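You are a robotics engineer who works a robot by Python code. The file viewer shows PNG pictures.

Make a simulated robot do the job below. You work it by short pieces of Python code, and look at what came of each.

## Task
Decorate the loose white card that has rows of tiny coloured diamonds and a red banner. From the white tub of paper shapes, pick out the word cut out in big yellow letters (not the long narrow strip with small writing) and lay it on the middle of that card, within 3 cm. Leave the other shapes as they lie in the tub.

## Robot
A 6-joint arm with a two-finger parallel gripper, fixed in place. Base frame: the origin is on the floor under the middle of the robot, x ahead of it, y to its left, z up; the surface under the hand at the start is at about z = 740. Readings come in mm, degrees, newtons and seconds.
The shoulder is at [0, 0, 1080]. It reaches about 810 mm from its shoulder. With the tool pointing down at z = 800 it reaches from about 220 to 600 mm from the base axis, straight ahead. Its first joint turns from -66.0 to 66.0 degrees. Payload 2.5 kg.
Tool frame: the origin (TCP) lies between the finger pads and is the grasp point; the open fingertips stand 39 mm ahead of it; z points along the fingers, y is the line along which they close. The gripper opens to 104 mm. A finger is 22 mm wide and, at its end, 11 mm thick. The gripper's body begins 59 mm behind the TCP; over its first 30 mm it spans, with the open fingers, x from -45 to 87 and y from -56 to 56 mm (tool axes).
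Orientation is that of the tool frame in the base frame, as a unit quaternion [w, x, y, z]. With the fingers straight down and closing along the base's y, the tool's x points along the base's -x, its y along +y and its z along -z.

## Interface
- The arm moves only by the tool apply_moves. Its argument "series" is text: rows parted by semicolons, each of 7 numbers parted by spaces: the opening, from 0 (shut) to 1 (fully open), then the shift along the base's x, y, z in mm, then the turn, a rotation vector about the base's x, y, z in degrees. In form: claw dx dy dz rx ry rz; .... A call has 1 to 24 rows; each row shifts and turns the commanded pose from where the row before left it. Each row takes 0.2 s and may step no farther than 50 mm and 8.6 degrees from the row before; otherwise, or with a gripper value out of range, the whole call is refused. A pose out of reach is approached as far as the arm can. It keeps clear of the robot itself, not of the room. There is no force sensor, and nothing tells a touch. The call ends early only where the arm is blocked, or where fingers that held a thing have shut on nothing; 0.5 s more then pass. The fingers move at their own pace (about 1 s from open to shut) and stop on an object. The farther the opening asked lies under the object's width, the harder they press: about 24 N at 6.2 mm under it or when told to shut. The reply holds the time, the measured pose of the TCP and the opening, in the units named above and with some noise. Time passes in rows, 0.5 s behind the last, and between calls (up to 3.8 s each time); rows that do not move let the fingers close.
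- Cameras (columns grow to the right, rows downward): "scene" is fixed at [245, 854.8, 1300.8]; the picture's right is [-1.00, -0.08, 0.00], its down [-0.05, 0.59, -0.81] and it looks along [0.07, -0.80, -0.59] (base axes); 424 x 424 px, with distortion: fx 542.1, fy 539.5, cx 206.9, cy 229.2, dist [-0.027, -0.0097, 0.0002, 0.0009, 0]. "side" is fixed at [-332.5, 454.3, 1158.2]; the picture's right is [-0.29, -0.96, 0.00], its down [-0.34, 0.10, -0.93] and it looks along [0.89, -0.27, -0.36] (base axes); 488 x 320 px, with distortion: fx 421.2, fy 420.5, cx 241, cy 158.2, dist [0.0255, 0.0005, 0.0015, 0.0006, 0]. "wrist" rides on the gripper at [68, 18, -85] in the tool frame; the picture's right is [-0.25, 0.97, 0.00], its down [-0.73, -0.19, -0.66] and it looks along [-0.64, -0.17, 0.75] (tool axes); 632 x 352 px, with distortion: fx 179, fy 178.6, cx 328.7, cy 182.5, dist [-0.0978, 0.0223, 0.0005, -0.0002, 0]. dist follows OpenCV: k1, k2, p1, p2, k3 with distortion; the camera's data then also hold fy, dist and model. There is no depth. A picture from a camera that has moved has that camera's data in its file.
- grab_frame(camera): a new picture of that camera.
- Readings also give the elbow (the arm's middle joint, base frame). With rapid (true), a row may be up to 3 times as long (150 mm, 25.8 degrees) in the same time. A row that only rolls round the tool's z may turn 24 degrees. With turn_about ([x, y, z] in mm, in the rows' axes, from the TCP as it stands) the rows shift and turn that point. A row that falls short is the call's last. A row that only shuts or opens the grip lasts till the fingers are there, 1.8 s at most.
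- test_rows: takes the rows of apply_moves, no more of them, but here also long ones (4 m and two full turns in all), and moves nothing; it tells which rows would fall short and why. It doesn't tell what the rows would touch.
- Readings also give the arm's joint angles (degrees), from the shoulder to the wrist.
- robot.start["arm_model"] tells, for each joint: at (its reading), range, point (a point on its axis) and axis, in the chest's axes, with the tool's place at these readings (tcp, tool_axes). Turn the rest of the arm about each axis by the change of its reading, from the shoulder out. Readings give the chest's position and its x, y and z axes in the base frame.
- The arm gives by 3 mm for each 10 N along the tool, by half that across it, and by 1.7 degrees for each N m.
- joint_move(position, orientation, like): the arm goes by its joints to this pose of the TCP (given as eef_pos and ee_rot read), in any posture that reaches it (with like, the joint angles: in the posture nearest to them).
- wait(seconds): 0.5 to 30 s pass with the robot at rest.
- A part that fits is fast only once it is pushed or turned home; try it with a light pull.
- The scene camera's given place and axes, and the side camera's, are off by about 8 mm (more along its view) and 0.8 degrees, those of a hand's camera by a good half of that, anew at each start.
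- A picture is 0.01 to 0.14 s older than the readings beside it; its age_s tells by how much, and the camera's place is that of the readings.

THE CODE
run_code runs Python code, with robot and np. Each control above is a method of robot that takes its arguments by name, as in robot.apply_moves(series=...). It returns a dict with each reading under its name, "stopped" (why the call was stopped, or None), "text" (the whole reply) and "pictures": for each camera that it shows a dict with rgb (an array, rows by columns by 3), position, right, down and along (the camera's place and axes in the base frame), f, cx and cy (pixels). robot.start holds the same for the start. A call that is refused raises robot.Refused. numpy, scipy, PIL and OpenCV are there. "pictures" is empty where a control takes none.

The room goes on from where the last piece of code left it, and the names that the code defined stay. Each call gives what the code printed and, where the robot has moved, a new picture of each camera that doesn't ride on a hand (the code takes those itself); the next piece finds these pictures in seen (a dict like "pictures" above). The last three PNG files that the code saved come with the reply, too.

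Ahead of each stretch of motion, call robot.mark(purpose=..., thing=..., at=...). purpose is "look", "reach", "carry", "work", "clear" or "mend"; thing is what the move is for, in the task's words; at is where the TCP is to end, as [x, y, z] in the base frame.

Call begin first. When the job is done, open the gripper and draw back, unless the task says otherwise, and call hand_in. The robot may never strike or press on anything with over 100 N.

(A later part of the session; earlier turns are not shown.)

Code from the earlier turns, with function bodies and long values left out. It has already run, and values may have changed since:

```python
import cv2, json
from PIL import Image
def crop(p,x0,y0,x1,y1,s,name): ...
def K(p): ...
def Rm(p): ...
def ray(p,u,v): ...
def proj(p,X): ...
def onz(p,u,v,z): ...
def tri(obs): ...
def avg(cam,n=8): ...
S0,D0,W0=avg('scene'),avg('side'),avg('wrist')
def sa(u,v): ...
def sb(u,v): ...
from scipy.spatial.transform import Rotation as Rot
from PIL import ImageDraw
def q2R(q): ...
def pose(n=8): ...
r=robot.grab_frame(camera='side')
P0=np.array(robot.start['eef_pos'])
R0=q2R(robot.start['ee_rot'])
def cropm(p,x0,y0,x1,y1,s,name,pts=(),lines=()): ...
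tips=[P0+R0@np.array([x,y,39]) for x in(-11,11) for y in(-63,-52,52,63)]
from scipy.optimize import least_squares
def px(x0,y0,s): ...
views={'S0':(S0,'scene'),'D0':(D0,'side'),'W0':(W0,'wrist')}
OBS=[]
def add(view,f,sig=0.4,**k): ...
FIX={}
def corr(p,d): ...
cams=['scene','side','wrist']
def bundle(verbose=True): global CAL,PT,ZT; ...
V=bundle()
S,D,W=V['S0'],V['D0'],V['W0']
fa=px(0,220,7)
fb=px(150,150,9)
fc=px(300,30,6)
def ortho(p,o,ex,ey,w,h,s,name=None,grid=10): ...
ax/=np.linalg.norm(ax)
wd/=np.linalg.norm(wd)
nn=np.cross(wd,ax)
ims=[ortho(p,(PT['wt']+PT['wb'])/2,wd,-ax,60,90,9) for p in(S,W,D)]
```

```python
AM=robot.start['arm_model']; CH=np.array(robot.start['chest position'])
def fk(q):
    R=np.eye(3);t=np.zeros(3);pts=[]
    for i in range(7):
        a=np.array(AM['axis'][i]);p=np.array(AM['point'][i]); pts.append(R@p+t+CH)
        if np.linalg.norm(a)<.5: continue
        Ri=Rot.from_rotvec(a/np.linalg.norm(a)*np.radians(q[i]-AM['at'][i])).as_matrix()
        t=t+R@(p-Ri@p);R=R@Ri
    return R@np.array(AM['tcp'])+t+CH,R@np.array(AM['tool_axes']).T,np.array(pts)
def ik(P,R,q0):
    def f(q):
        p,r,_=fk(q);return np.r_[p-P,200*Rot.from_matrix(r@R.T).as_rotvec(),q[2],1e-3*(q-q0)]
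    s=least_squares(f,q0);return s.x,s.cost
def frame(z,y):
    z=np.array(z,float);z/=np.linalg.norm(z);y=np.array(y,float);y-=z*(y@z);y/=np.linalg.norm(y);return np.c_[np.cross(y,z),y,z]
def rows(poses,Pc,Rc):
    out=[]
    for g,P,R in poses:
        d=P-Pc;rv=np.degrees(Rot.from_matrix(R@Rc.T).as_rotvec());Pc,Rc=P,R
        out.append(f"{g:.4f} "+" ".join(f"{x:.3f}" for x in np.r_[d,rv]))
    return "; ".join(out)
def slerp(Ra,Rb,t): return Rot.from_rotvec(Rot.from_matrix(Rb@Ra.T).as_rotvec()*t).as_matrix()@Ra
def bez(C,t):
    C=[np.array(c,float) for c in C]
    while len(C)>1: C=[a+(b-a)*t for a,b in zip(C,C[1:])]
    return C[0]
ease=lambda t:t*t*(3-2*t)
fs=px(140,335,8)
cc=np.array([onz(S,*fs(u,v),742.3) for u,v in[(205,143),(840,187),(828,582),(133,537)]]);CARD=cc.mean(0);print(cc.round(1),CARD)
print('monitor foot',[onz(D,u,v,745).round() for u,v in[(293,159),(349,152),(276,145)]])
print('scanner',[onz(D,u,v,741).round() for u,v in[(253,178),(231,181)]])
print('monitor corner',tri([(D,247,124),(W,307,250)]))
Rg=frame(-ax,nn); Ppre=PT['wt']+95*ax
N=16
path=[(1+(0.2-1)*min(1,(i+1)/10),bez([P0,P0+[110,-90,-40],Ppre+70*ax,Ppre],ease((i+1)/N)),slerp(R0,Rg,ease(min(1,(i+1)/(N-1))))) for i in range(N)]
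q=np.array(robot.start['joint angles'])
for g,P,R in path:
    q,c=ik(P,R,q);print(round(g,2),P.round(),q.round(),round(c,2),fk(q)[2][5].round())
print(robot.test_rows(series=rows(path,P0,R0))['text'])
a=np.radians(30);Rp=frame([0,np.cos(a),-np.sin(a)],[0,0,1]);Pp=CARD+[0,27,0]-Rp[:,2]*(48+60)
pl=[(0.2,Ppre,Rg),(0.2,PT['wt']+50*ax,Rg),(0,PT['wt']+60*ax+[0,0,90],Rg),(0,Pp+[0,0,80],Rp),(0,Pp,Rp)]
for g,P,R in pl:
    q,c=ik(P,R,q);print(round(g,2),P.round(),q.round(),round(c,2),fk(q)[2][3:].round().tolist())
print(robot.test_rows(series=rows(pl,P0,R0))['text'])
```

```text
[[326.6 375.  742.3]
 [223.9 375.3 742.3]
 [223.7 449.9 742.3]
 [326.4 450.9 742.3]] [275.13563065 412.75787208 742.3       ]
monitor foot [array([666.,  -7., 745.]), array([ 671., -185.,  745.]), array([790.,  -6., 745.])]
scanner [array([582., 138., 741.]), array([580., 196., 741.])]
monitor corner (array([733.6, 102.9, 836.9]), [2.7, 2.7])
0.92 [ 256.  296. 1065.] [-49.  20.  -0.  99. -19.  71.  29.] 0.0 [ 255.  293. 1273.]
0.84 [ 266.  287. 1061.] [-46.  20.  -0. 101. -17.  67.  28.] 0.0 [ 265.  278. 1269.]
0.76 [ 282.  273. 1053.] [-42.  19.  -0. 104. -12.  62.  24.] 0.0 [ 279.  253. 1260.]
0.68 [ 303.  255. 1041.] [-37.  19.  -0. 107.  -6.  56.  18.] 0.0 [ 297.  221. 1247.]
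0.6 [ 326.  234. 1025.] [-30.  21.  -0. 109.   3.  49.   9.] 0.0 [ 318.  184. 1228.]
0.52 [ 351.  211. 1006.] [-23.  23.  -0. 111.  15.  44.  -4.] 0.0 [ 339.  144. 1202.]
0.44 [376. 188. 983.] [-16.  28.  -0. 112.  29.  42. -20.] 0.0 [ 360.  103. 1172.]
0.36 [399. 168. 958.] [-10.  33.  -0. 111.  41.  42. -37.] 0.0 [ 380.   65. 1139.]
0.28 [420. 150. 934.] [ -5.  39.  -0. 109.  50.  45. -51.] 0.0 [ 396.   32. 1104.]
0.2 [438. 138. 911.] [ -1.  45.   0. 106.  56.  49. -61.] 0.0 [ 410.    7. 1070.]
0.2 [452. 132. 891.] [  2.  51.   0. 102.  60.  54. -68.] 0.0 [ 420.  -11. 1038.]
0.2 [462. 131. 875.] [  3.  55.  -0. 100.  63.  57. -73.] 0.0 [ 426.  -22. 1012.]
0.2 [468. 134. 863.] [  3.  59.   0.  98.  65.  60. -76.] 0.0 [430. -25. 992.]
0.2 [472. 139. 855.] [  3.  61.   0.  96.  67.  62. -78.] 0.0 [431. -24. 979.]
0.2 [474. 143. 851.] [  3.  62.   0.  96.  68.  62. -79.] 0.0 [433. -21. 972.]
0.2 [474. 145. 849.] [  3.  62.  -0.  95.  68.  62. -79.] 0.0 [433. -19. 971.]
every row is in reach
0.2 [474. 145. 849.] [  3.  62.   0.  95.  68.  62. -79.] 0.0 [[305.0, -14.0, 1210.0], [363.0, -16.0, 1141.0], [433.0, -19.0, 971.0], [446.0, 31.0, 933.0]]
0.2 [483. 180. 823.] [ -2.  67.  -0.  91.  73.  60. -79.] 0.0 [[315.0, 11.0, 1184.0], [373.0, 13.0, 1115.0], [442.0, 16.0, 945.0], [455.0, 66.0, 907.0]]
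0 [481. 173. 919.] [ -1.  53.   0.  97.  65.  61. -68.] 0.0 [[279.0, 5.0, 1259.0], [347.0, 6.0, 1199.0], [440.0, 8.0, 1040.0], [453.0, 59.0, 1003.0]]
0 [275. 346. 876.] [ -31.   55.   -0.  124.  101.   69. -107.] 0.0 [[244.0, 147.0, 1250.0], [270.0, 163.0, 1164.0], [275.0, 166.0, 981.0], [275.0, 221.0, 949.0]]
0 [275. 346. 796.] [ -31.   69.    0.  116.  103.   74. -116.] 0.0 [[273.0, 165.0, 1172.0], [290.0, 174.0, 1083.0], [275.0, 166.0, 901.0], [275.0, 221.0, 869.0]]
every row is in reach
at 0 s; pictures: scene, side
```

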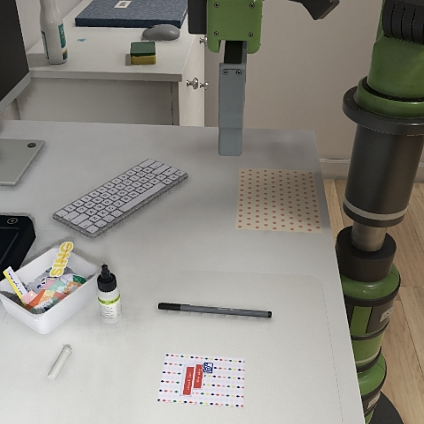

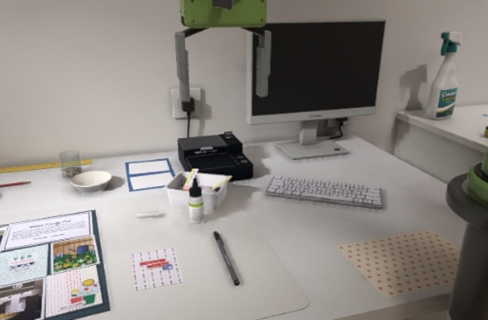

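```python
Pc,Rc=P0.copy(),R0.copy()
def go(path):
    global Pc,Rc,last
    last=robot.apply_moves(series=rows(path,Pc,Rc)); Pc,Rc=path[-1][1].copy(),path[-1][2].copy()
    print(last['text'],last['stopped']); print('cmd',Pc.round(1),'rot err',np.degrees(Rot.from_matrix(q2R(last['ee_rot'])@Rc.T).as_rotvec()).round(2))
robot.mark(purpose='reach',thing='word cut out in big yellow letters',at=Ppre.round(1).tolist())
go(path)
S1,D1,W1=avg('scene'),avg('side'),avg('wrist')
P1,R1=np.array(last['eef_pos']),q2R(last['ee_rot'])
crop(W1,0,0,632,352,2,'a.png')
w=last['gripper_width']/2
tips=[P1+R1@np.array([x,y,z]) for x in(-11,11) for y in(-w,w) for z in(39,59)]
cropm(corr(S1,CAL['scene']),20,170,140,290,8,'b.png',tips)
cropm(corr(D1,CAL['side']),190,120,290,210,10,'c.png',tips)
```

```text
clock: 3.5
eef_pos: [476.3, 143.9, 848.0]
ee_rot: [0.054, 0.106, 0.884, 0.451]
gripper_width: 21.2
joint angles: [2.6, 62.6, 0.0, 94.3, 67.0, 62.2, -77.9]
elbow: [305.4, -14.2, 1208.8]
joints allow a turn about the tool's z of: [250.0, -90.0]
chest position: [0.7, 0.0, 1080.5]
chest axes: [[1.0, 0.0, 0.0], [0.0, 1.0, 0.0], [0.0, 0.0, 1.0]] None
cmd [474.2 144.9 849.3] rot err [-0.31  0.08  0.37]
at 4 s; pictures: scene, side, a.png, b.png, c.png
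```

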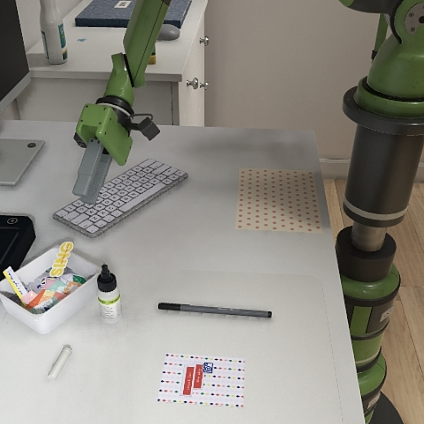

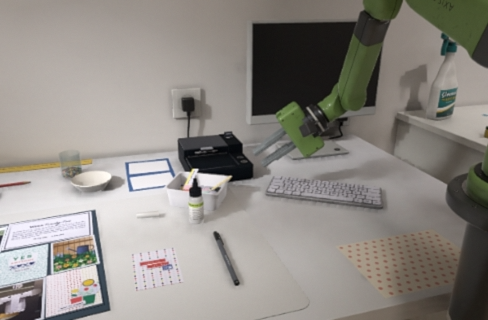

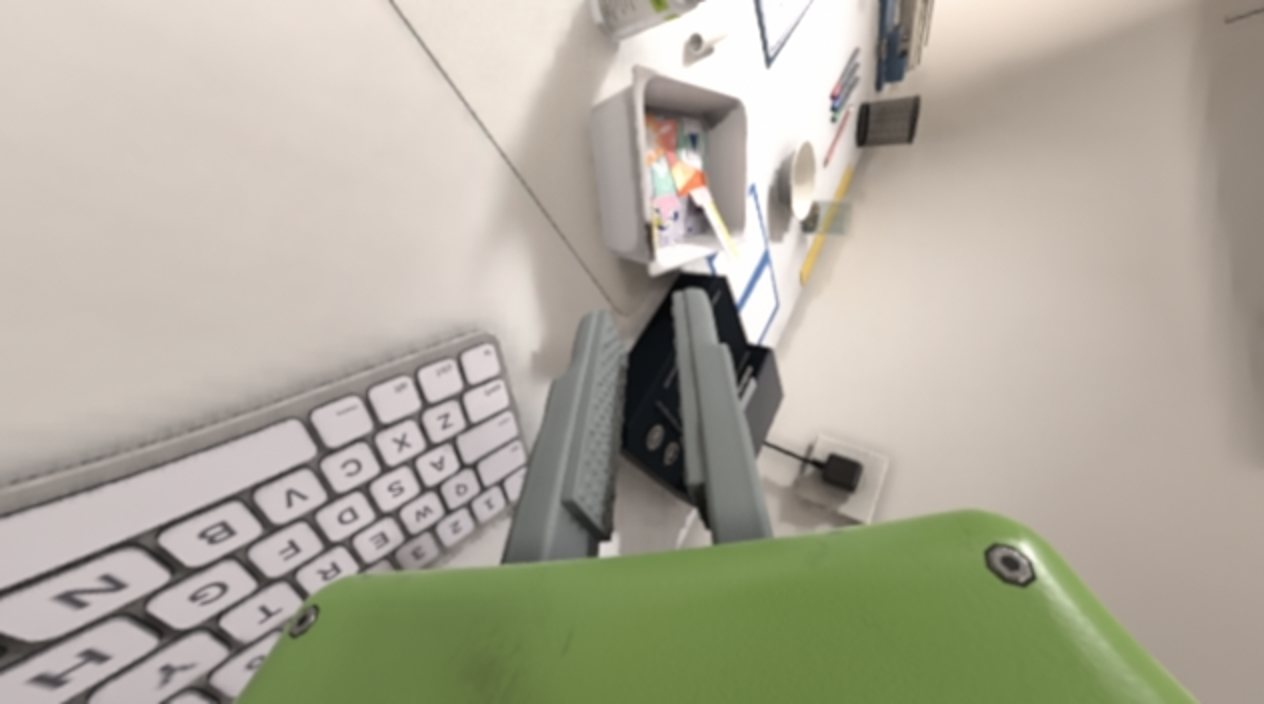

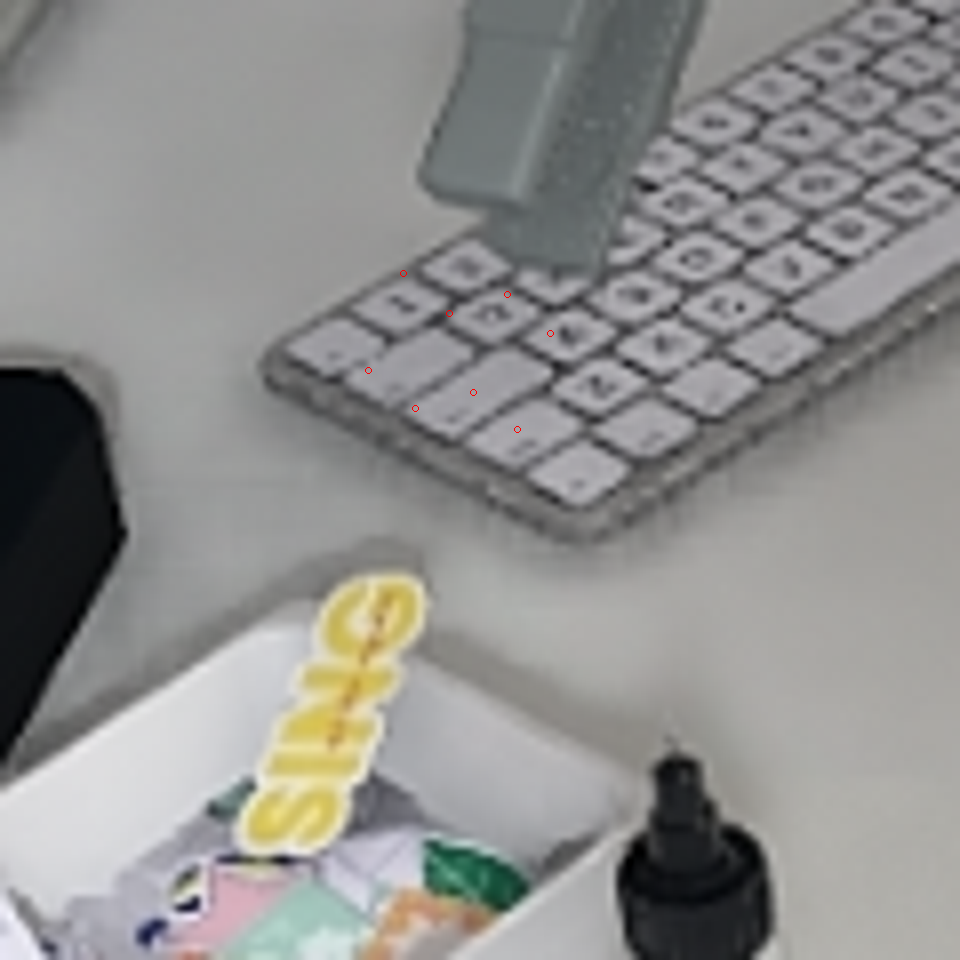

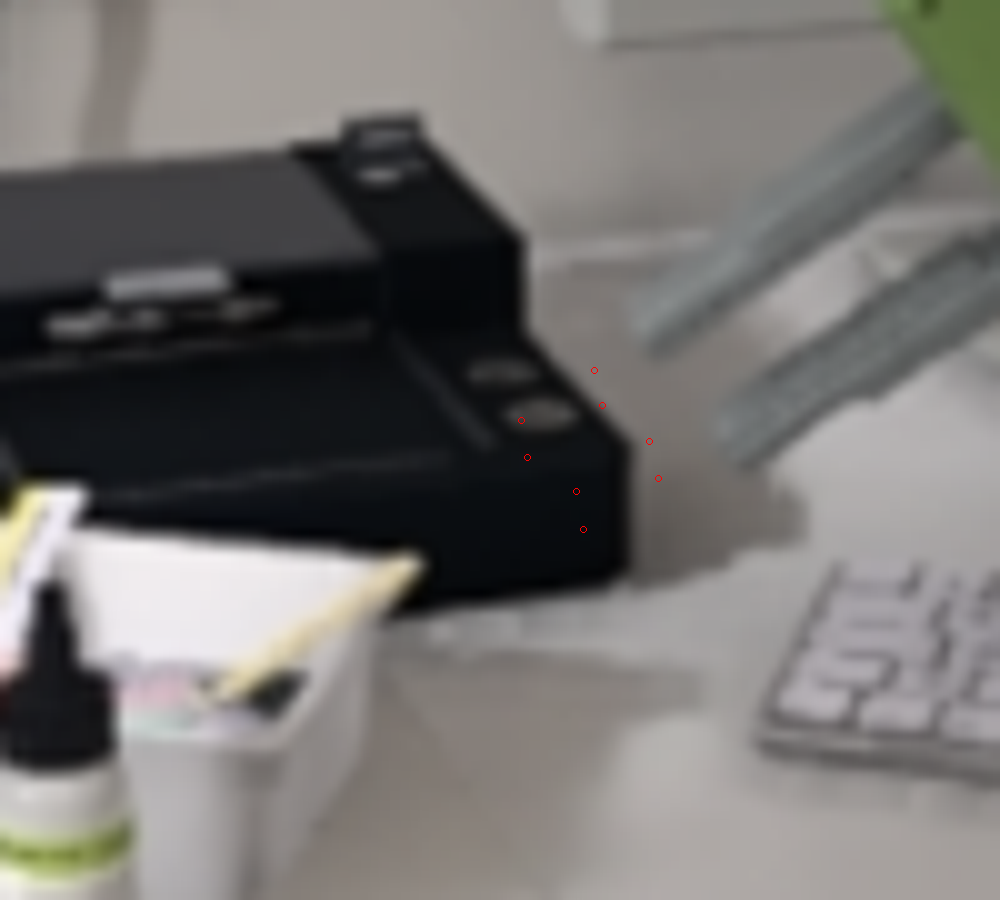

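```python
print(R1.T@(W1['position']-P1), R0.T@(W0['position']-P0))
print((Rm(W1)@R1).round(3),(Rm(W0)@R0).round(3))
ps=[robot.grab_frame(camera='wrist')['pictures']['wrist'] for i in range(6)]
print([p['position'] for p in ps])
crop(W1,285,20,385,145,9,'a.png')
tips=[P1+R1@np.array([x,y,z]) for x in(-11,11) for y in(-w,w) for z in(24,)]
cropm(corr(W1,CAL['wrist']),220,125,400,290,6,'b.png',tips)
crop(S1,60,130,130,215,12,'c.png')
```

```text
[ 68.35665815  18.22869153 -83.70658332] [ 66.23306737  17.5        -83.53263307]
[[-0.254  0.967 -0.001]
 [-0.728 -0.192 -0.658]
 [-0.636 -0.166  0.753]] [[-0.252  0.968  0.   ]
 [-0.731 -0.19  -0.655]
 [-0.634 -0.165  0.756]]
[array([396.4, 104.6, 911.9]), array([396.4, 104.6, 911.9]), array([396.4, 104.6, 911.9]), array([396.4, 104.6, 911.9]), array([396.4, 104.6, 911.9]), array([396.4, 104.6, 911.9])]
at 4 s; pictures: a.png, b.png, c.png
```

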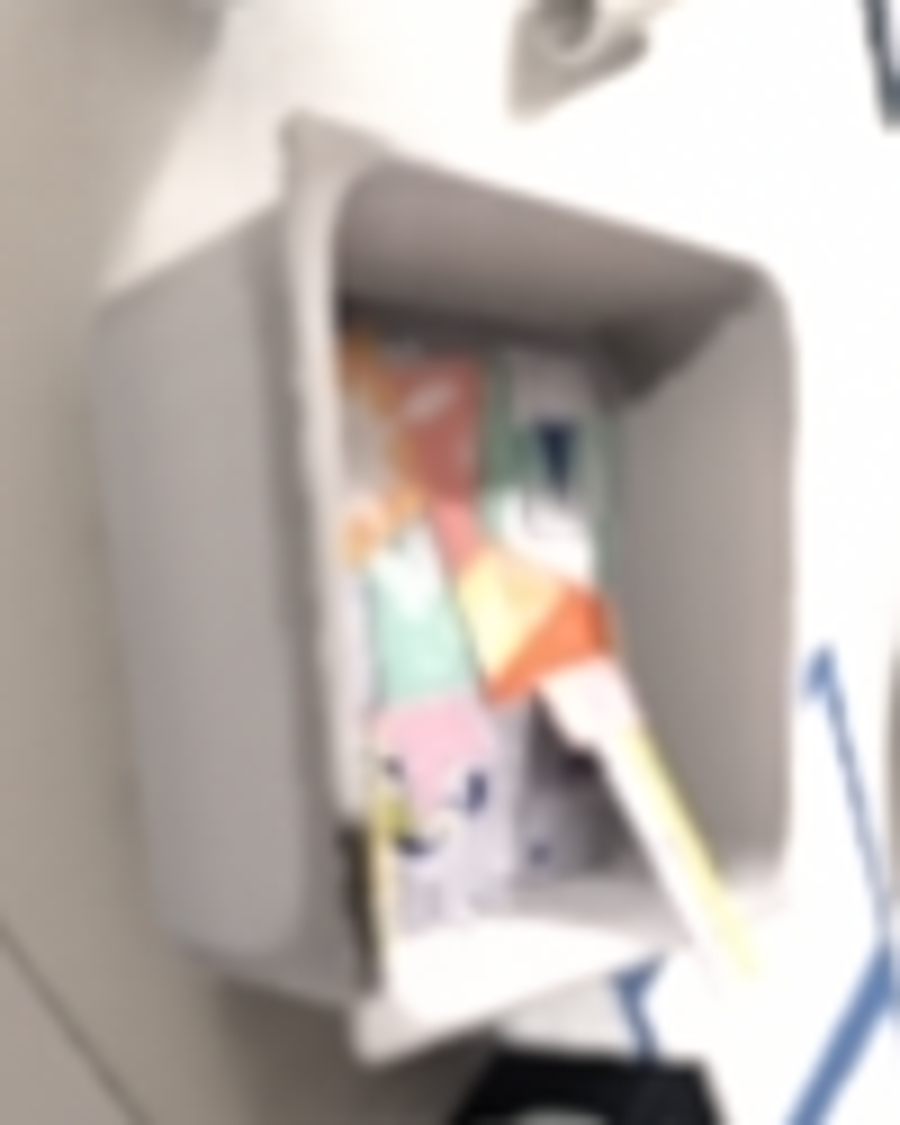

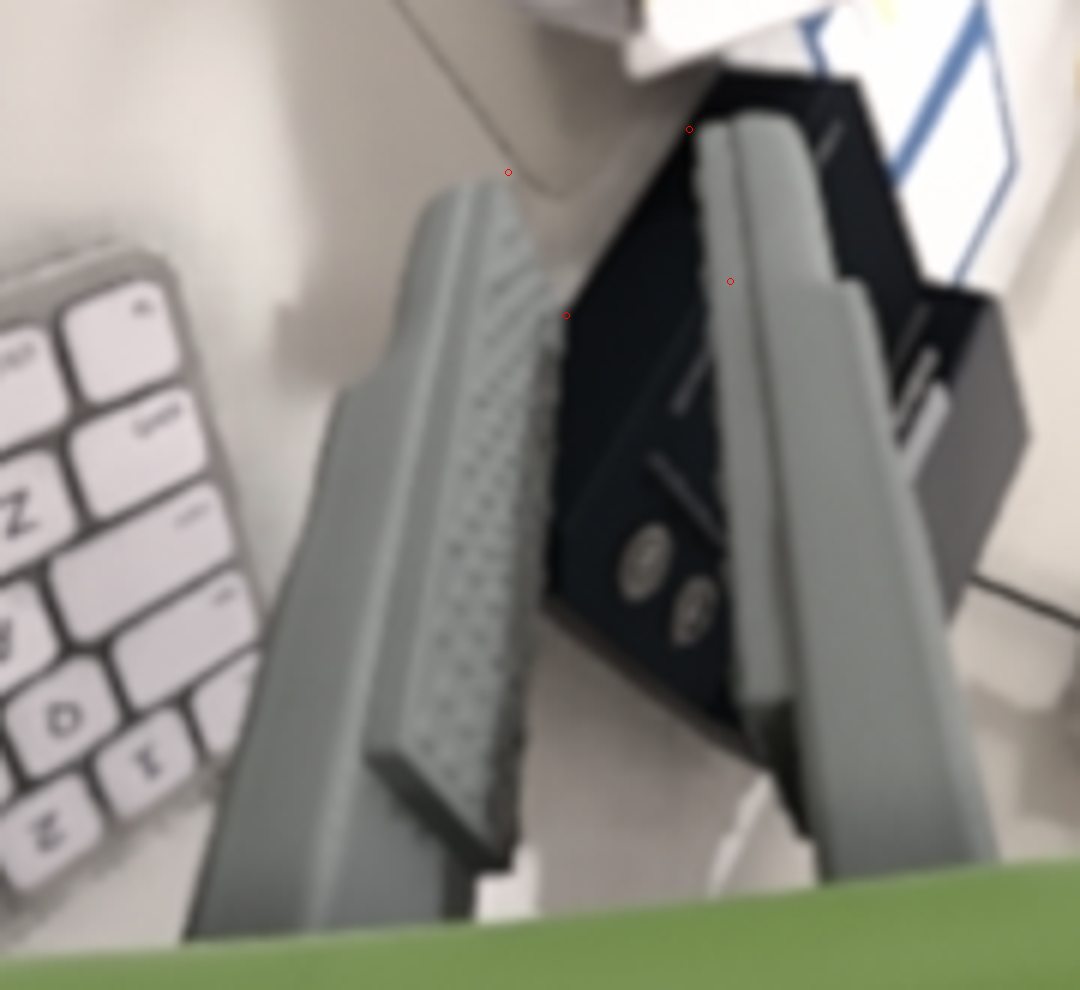

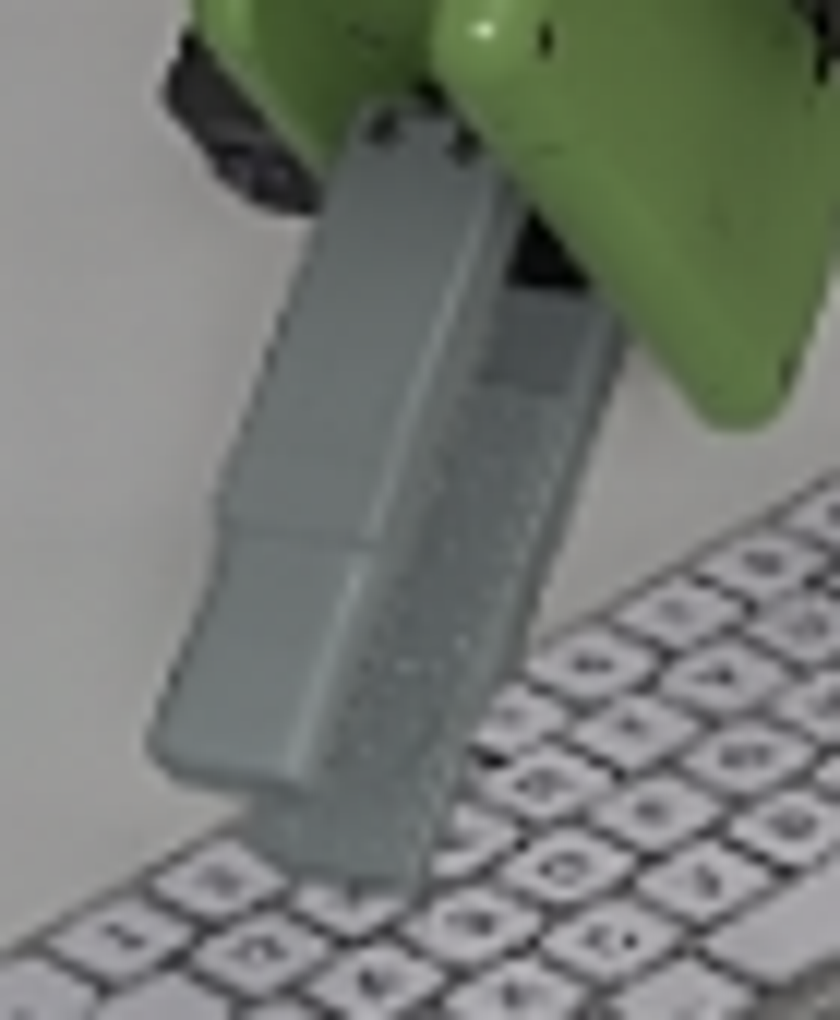

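```python
CAMP=np.array([68,18,-85.]); CAMR=Rot.from_matrix([Rm(W1)@R1,Rm(W0)@R0,np.array([[-0.25,0.97,0],[-0.73,-0.19,-0.66],[-0.64,-0.17,0.75]])]).mean().as_matrix()
def fuse(Wp):
    Rw=Rm(Wp).T@CAMR; Pw=Wp['position']-Rw@CAMP
    R=Rot.from_matrix([Rw,q2R(last['ee_rot']),Rc]).mean(weights=[1,1,.5]).as_matrix(); P=(Pw+np.array(last['eef_pos'])+.5*Pc)/2.5
    print('cam-implied',Pw.round(1),'read',last['eef_pos'],'cmd',Pc.round(1))
    q=dict(Wp);q['position']=P+R@CAMP;q['right'],q['down'],q['along']=CAMR@R.T
    return P,R,q
P1,R1,W1f=fuse(W1)
views.update(S1=(S1,'scene'),D1=(D1,'side'),W1=(W1f,'wrist'))
FIX['g1']=P1+R1@[11,-w,24];FIX['g2']=P1+R1@[11,w,24];FIX['g3']=P1+R1@[-11,-w,24]
add('S1',px(60,130,12),0.6,g1=(414,897),g3=(243,858))
add('D1',px(190,120,10),0.6,g1=(733,470),g2=(650,358),g3=(718,425))
add('W1',px(220,125,6),0.8,g1=(503,176),g2=(696,124),g3=(566,312))
crop(W1,150,150,280,260,8,'a.png')
crop(S1,20,260,105,320,12,'b.png')
crop(W1,312,90,350,142,22,'c.png')
```

```text
cam-implied [476.3 145.1 847.4] read [476.3, 143.9, 848.0] cmd [474.2 144.9 849.3]
at 4 s; pictures: a.png, b.png, c.png
```

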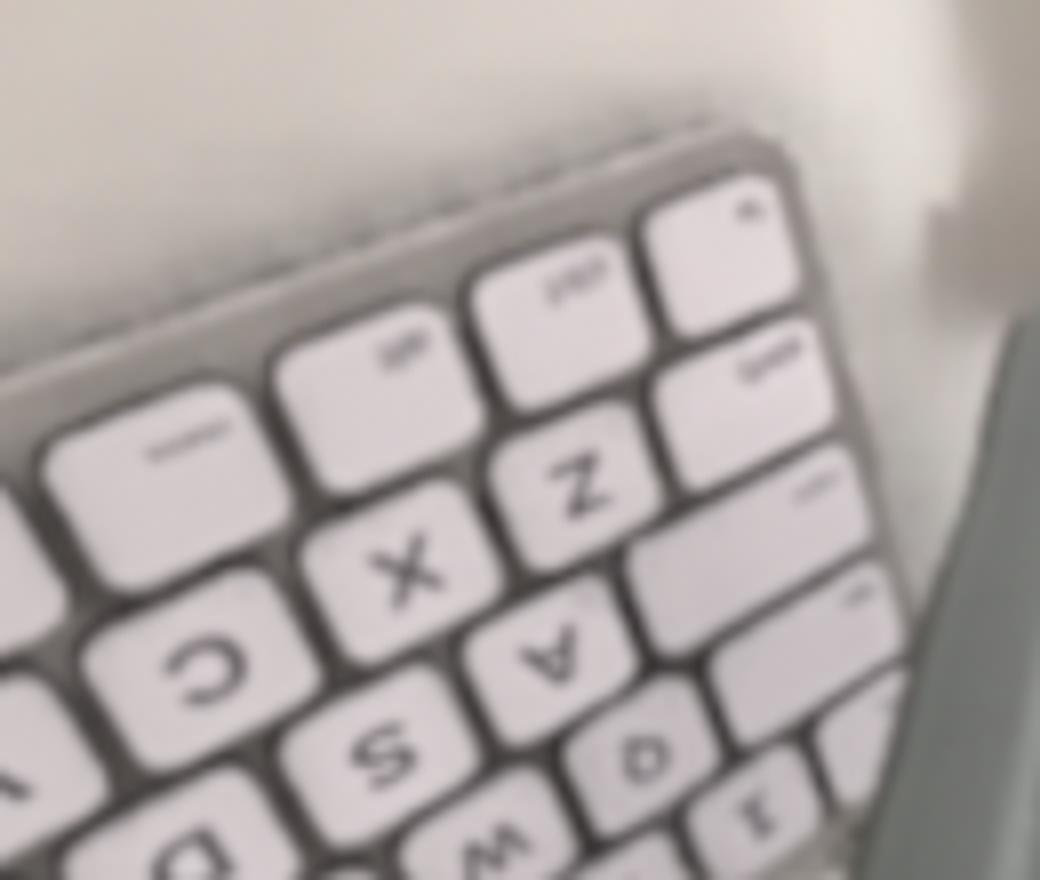

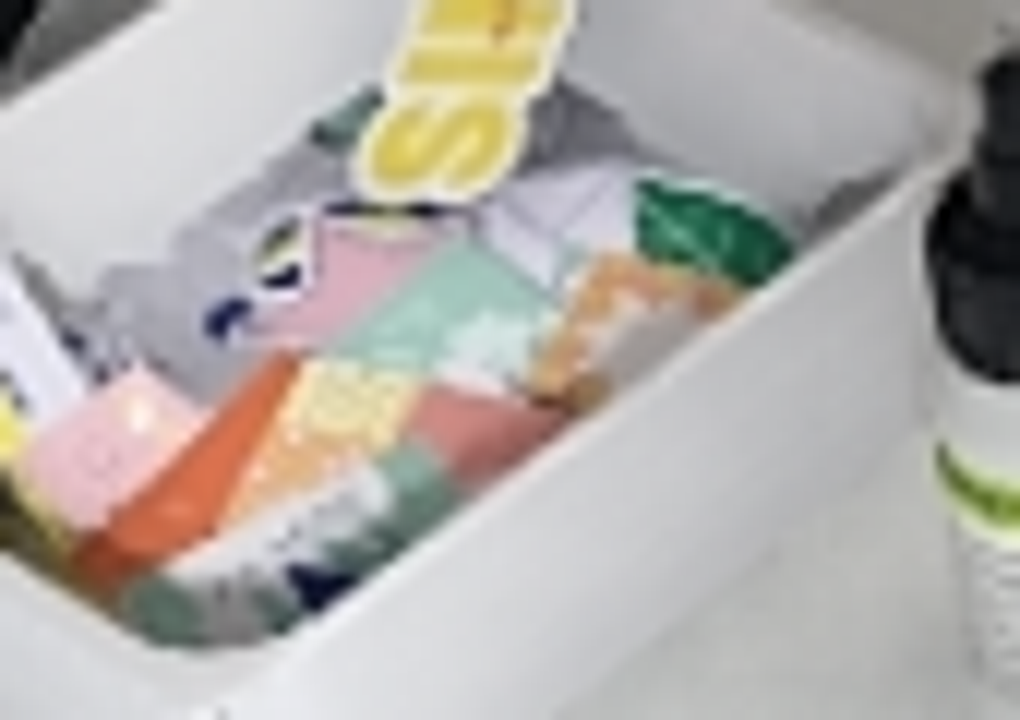

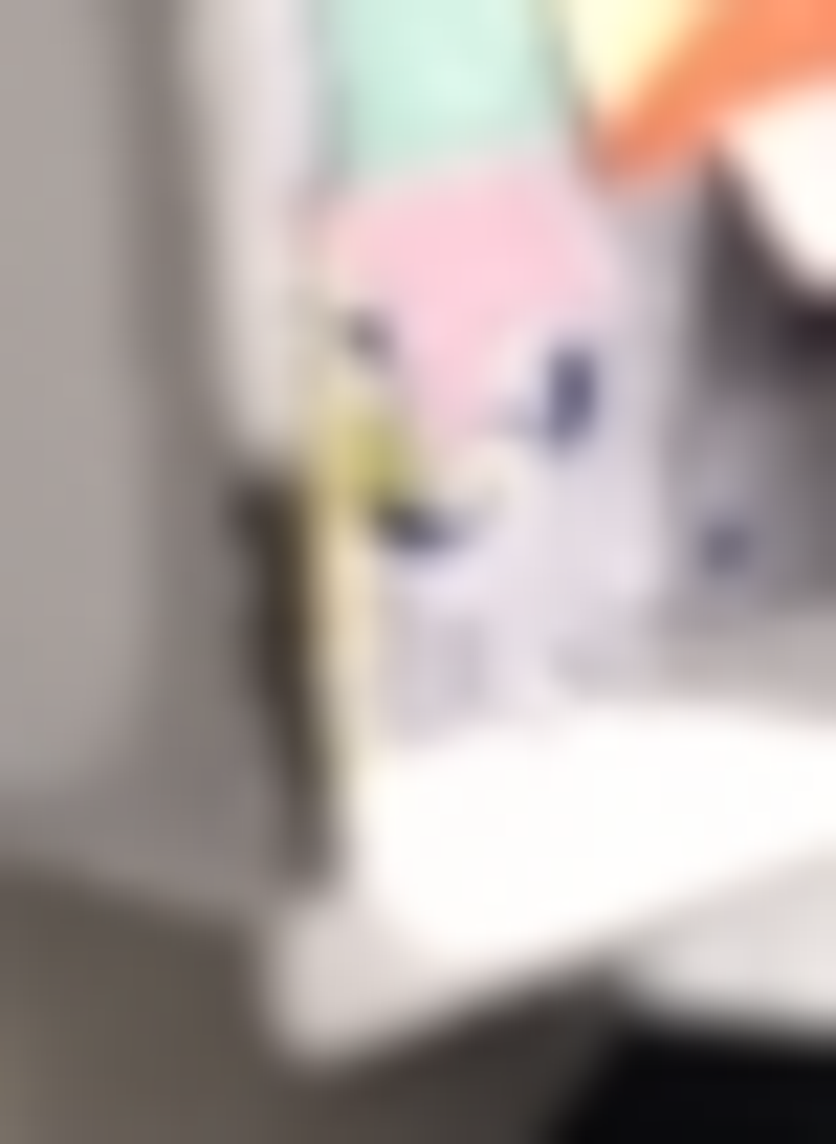

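```python
add('W1',px(150,150,8),0.6,k1=(722,254),kz=(577,486),ks=(383,757),kq=(642,757),kc=(205,672))
add('S1',px(20,170,8),0.5,k1=(579,476),kz=(599,385),ks=(651,304),kq=(492,313),kc=(727,306))
add('W1',px(285,20,9),0.6,t1=(476,790),t2=(495,703),t3=(408,845))
add('S1',px(20,260,12),0.6,t1=(226,318),t2=(288,354),t3=(282,274))
add('W1',px(285,20,9),1.0,rA=(285,108),rB=(365,1068))
add('S0',px(35,232,18),1.0,rB=(400,228))
add('S1',px(20,260,12),1.5,rA=(985,100))
V=bundle()
S,D,W=V['S1'],V['D1'],V['W1']
f18=px(35,232,18)
outl=[(625,172),(670,185),(695,240),(675,305),(625,365),(632,415),(590,480),(588,535),(552,630),(520,655),(515,720),(480,780),(430,808),(300,805),(263,755),(280,700),(315,650),(312,610),(350,510),(395,450),(400,390),(445,355),(440,290),(480,215),(550,178),(625,172)]
def onplane(p,uv,X,n):
    o,d=ray(p,*uv);return o+d*((X-o)@n)/(d@n)
ax=PT['wt']-PT['wb'];ax/=np.linalg.norm(ax);wd=np.cross(ax,[0,0,1.]);wd/=np.linalg.norm(wd);nn=np.cross(wd,ax);print(ax,wd,nn)
def show(X,n,Wv,box=(312,90,350,142)):
    O=np.array([onplane(S,f18(*u),X,n) for u in outl])
    a=cropm(Wv,*box,14,'t.png',lines=[O,np.linspace(PT['rA'],PT['rB'],12)]);b=cropm(D,205,165,240,195,14,'t.png',lines=[O,np.linspace(PT['rA'],PT['rB'],12)])
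    im=Image.new('RGB',(max(a.width,b.width),a.height+b.height));im.paste(a,(0,0));im.paste(b,(0,a.height));return np.array(im)
Image.fromarray(np.hstack([show(PT['wt'],Rot.from_rotvec(ax*np.radians(a)).apply(nn),W) for a in(-10,0,10)])).save('a.png')
```

```text
{'scene': array([ 1.234e+01, -3.000e-02,  2.449e+01,  1.200e-01,  3.000e-02,
       -1.000e-02]), 'side': array([ 1.89, -2.94,  4.21, -0.45, -0.31,  0.01]), 'wrist': array([ 2.67, -5.26,  1.76,  0.56, -0.36, -0.05])} 742.8863127612981 34.6909103801998
c1 [325.1 377.7 744.3]
c2 [325.4 446.7 744.4]
c3 [231.9 380.4 744.3]
c4 [232.6 446.5 744.2]
glue [410.5 317.1 837.9]
k1 [487.  127.2 751.5]
k2 [363.6 -64.9 754.6]
k3 [550.2  88.9 753.9]
kc [469.8  64.  752.1]
kq [520.2  71.6 752.1]
ks [491.3  61.7 750.9]
kz [490.2  96.4 752.3]
p1 [242.7  88.  742.9]
p2 [243.5 -96.3 742.9]
p3 [110.2  79.1 742.9]
p4 [ 110.7 -104.6  742.9]
pen1 [349.  293.8 747.8]
pen2 [192.3 297.9 748.7]
rA [429.1 264.9 786.7]
rB [513.9 215.2 785.8]
st [562.2 287.5 796. ]
t1 [524.  282.  760.3]
t2 [513.9 289.8 763. ]
t3 [523.1 268.3 755.6]
wb [504.1 263.8 765. ]
wt [493.3 220.9 796.7]
res g1 S1 [-1.7 -0.8]
res g1 D1 [-1.4 -1.9]
res g2 D1 [1.3 1.9]
res ks S1 [-1.9 -0.4]
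[-0.19821895 -0.78826209  0.58253937] [-0.96980768  0.243871    0.        ] [0.14206446 0.56495116 0.81280249]
at 4 s; pictures: t.png, a.png
```

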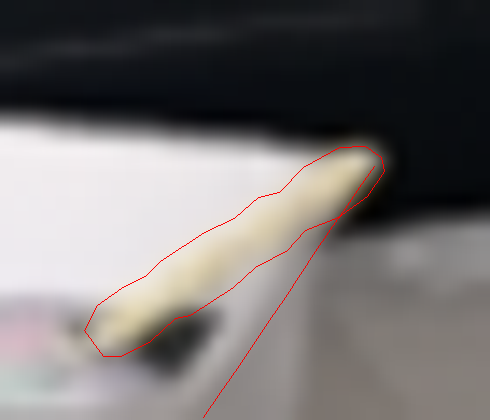

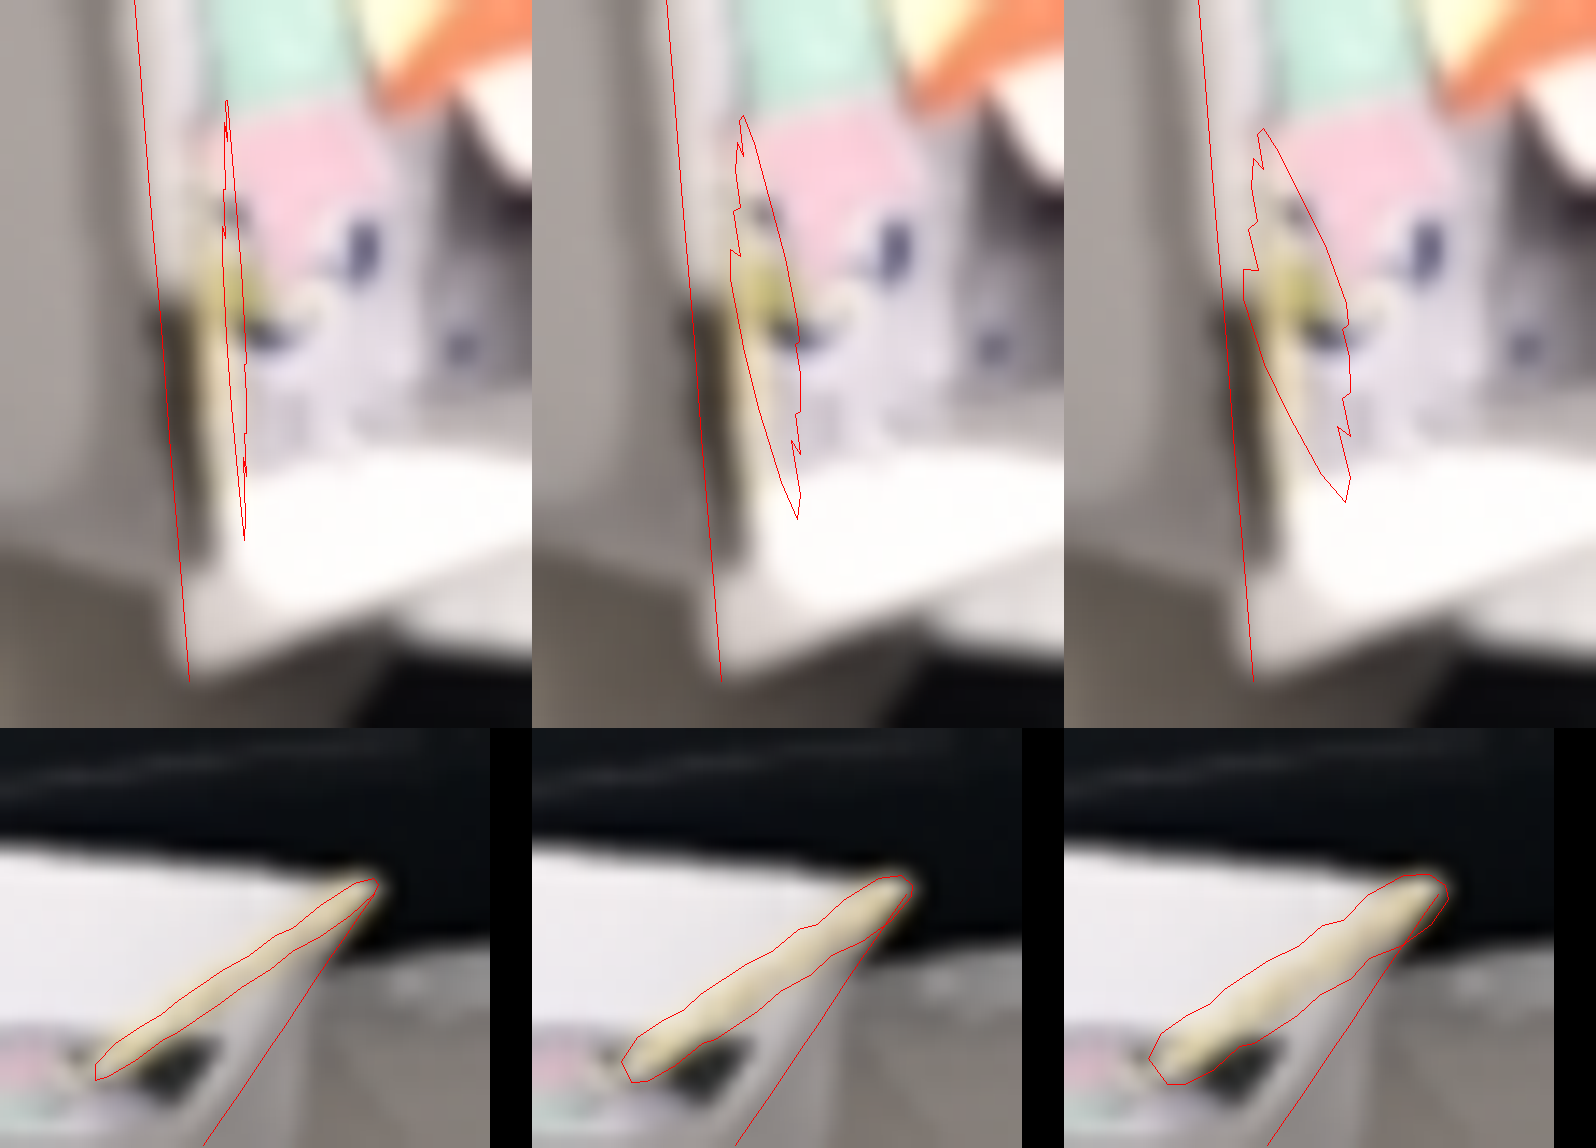

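```python
OBS[:]=[o for o in OBS if not(o[0]=='ks' or (o[0]=='g2' and o[1]=='D1') or o[0]=='t3')]
FIX['g4']=P1+R1@[11,w+9,24]; add('D1',px(190,120,10),0.8,g4=(650,358))
add('W1',px(150,150,8),0.6,kx=(406,572)); add('S1',px(20,170,8),0.5,kx=(663,345))
V=bundle()
S,D,W=V['S1'],V['D1'],V['W1']
ax=PT['wt']-PT['wb'];ax/=np.linalg.norm(ax);wd=np.cross(ax,[0,0,1.]);wd/=np.linalg.norm(wd);nn=np.cross(wd,ax);print(ax,wd,nn)
def fingers(P,R,wid):
    h=wid/2;z=39-(52-h)*.364
    return [np.array([P+R@np.array([x,sg*y,zz]) for x,y,zz in[(11,h,z-20),(11,h,z),(-11,h,z),(-11,h+10,z),(11,h+10,z),(11,h,z)]]) for sg in(-1,1)]
cropm(D,235,130,290,180,14,'b.png',lines=fingers(P1,R1,2*w))
cropm(S,60,170,120,220,14,'c.png',lines=fingers(P1,R1,2*w))
Image.fromarray(np.hstack([show(PT['wt'],Rot.from_rotvec(ax*np.radians(a)).apply(nn),W) for a in(-8,-4,0)])).save('a.png')
import os; os.remove('t.png')
```

```text
{'scene': array([13.14, -0.71, 26.71,  0.14,  0.1 ,  0.04]), 'side': array([ 3.3 , -2.08,  6.59, -0.58, -0.14,  0.01]), 'wrist': array([ 2.49, -5.23,  2.02,  0.56, -0.49, -0.  ])} 744.6209358869296 27.374109670761964
c1 [324.7 378.  746.1]
c2 [324.9 446.8 746.3]
c3 [231.9 380.5 746. ]
c4 [232.6 446.3 745.9]
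glue [409.8 317.9 839.3]
k1 [487.  127.4 752. ]
k2 [363.6 -61.8 756.6]
k3 [548.9  91.6 756.2]
kc [470.   64.4 752.7]
kq [520.2  72.  752.7]
kx [480.2  80.7 752.8]
kz [490.2  96.7 752.8]
p1 [243.2  89.7 744.7]
p2 [244.3 -93.5 744.6]
p3 [111.4  80.6 744.6]
p4 [ 112.2 -101.8  744.6]
pen1 [348.7 294.7 749.7]
pen2 [192.7 298.3 750.3]
rA [429.2 264.5 786.9]
rB [513.7 215.  786.2]
st [560.6 289.  797.9]
t1 [523.7 281.7 760.7]
t2 [513.6 289.5 763.4]
wb [502.8 265.2 767. ]
wt [492.2 222.5 798.5]
res g1 S1 [-1.8 -0.7]
res g1 D1 [-0.8 -1.3]
res g1 W1 [ 0.4 -1.5]
[-0.19675664 -0.78942315  0.58146187] [-0.97031553  0.24184245  0.        ] [0.14062216 0.56420149 0.81357365]
at 4 s; pictures: b.png, c.png, a.png
```

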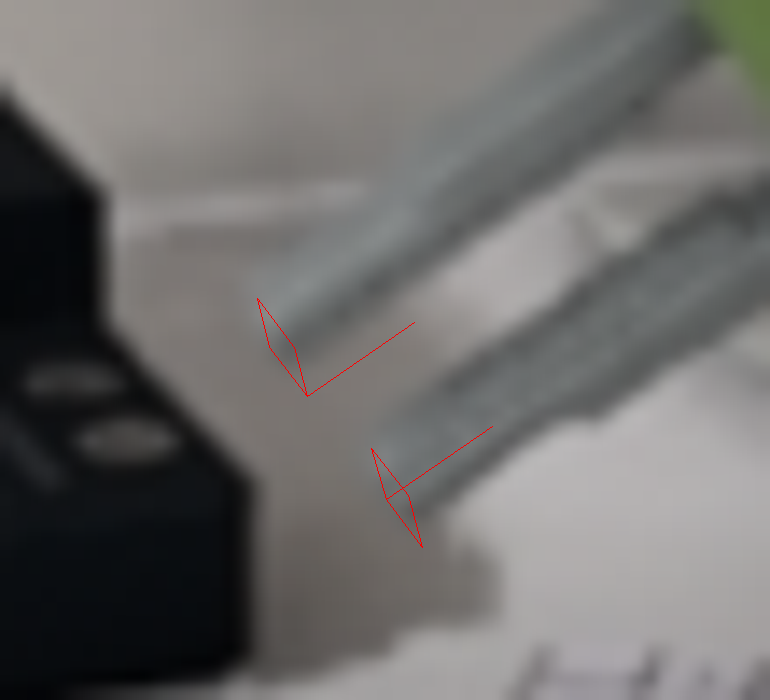

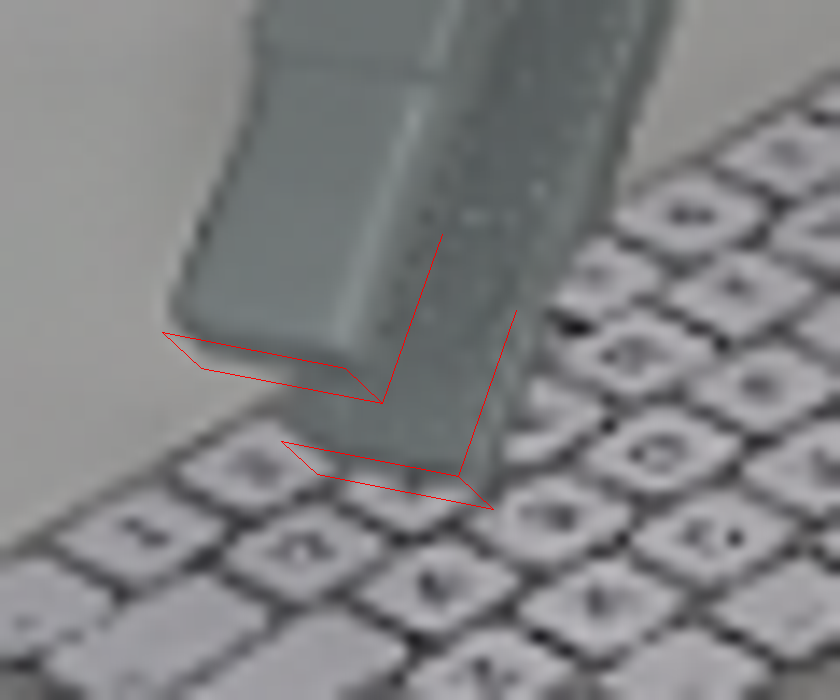

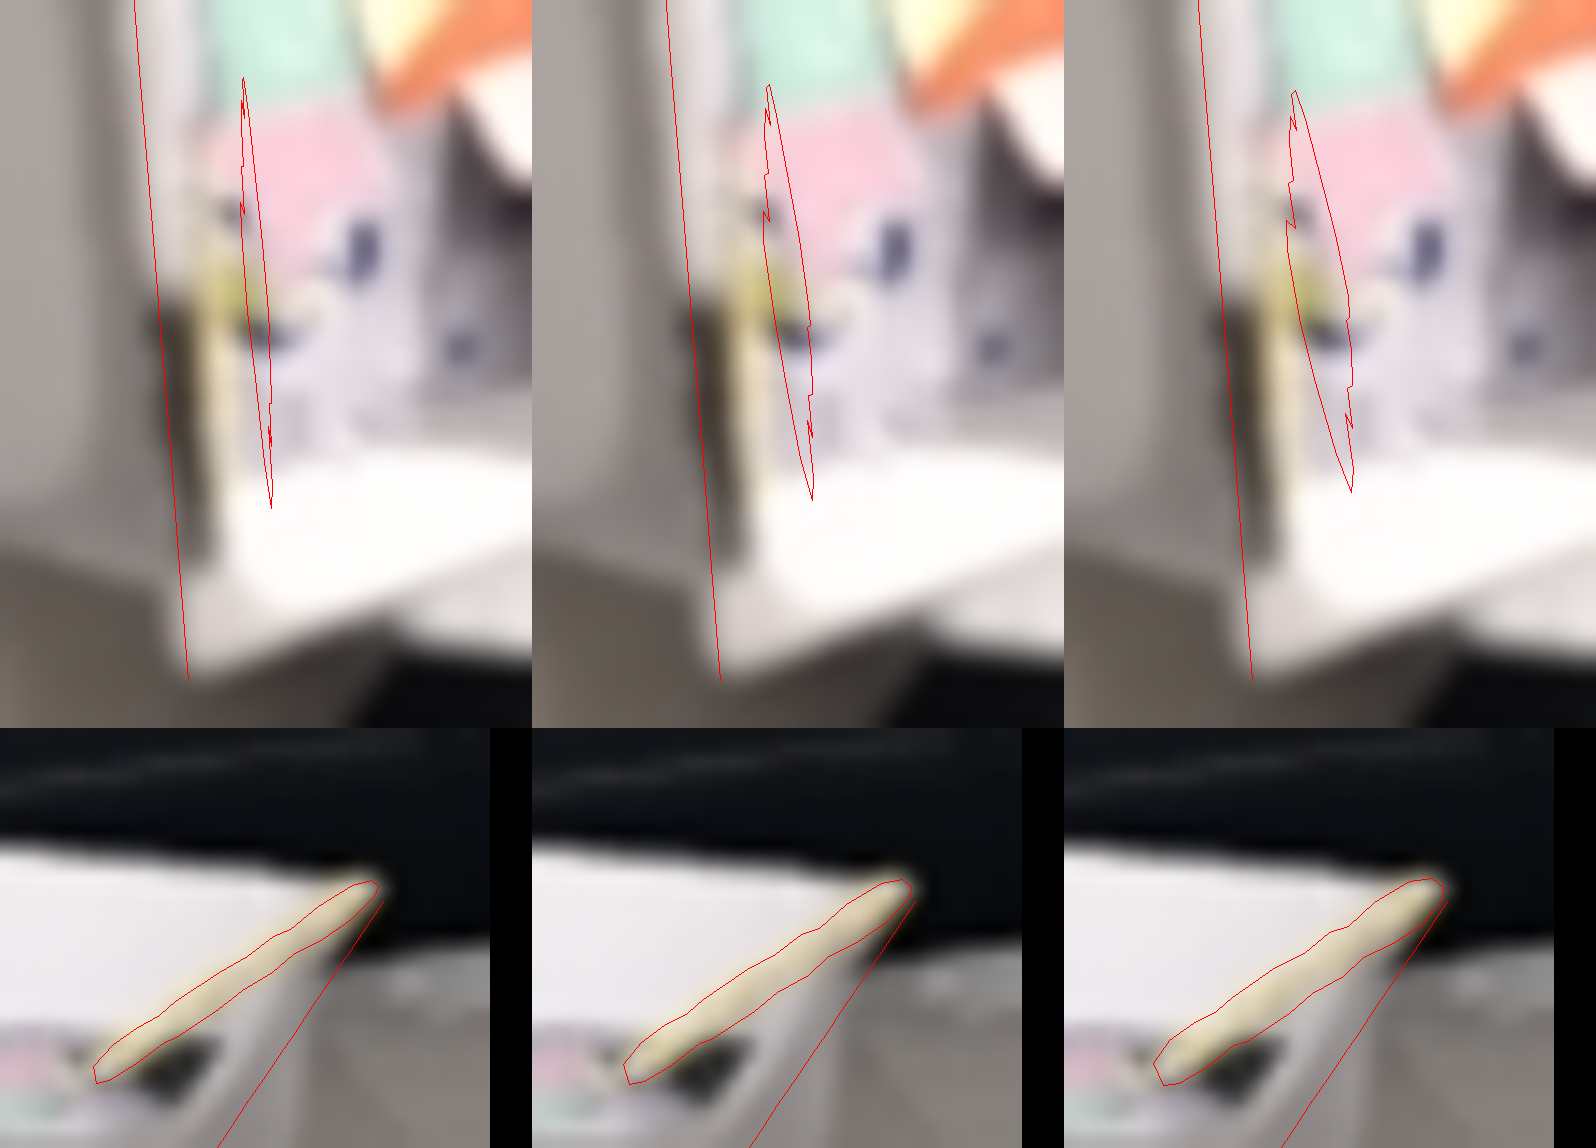

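```python
OBS[:]=[o for o in OBS if not(o[0]=='g4' or (o[0]=='g1' and o[1] in('D1','S1')))]
FIX['g5']=P1+R1@[10,-w-7,24]; add('D1',px(190,120,10),0.7,g2=(650,358),g5=(733,470)); add('S1',px(60,130,12),0.7,g5=(414,897))
FIX['g1']=P1+R1@[10,-w,24];FIX['g2']=P1+R1@[10,w,24];FIX['g3']=P1+R1@[-10,-w,24]
V=bundle()
S,D,W=V['S1'],V['D1'],V['W1']
ax=PT['wt']-PT['wb'];ax/=np.linalg.norm(ax);wd=np.cross(ax,[0,0,1.]);wd/=np.linalg.norm(wd);nn=np.cross(wd,ax);print(ax,wd,nn)
cropm(D,235,130,290,180,14,'b.png',lines=fingers(P1,R1,2*w))
cropm(S,60,170,120,220,14,'c.png',lines=fingers(P1,R1,2*w))
Image.fromarray(np.hstack([show(PT['wt'],Rot.from_rotvec(ax*np.radians(a)).apply(nn),W) for a in(-8,-4,0)])).save('a.png')
os.remove('t.png')
```

```text
{'scene': array([11.13,  0.37, 22.92,  0.14, -0.1 ,  0.  ]), 'side': array([ 1.2 , -3.57,  1.83, -0.34, -0.4 , -0.02]), 'wrist': array([ 2.75, -4.81,  1.61,  0.41, -0.27, -0.11])} 741.6362246349372 23.44104270105991
c1 [324.8 377.8 743. ]
c2 [325.2 447.1 743.2]
c3 [231.3 380.7 743.2]
c4 [232.2 447.  743. ]
glue [410.5 316.8 836.7]
k1 [486.7 127.  750.7]
k2 [362.8 -66.4 753.1]
k3 [550.1  87.7 752.1]
kc [469.7  63.6 751.3]
kq [520.   71.4 751.5]
kx [480.   80.1 751.5]
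kz [490.   96.2 751.5]
p1 [241.7  87.2 741.6]
p2 [242.2 -97.7 741.6]
p3 [108.7  78.4 741.7]
p4 [ 108.8 -106.1  741.6]
pen1 [348.7 293.6 746.4]
pen2 [191.5 298.  747.6]
rA [428.9 265.6 786.2]
rB [513.8 215.3 785.2]
st [562.6 286.9 794.4]
t1 [523.8 282.4 759.7]
t2 [513.7 290.3 762.4]
wb [504.2 263.2 763.4]
wt [493.3 220.1 795.2]
res g3 D1 [-1.3 -1.5]
[-0.19855632 -0.78804611  0.58271667] [-0.96969359  0.24432426  0.        ] [0.14237182 0.56505662 0.81267539]
at 4 s; pictures: b.png, c.png, a.png
```

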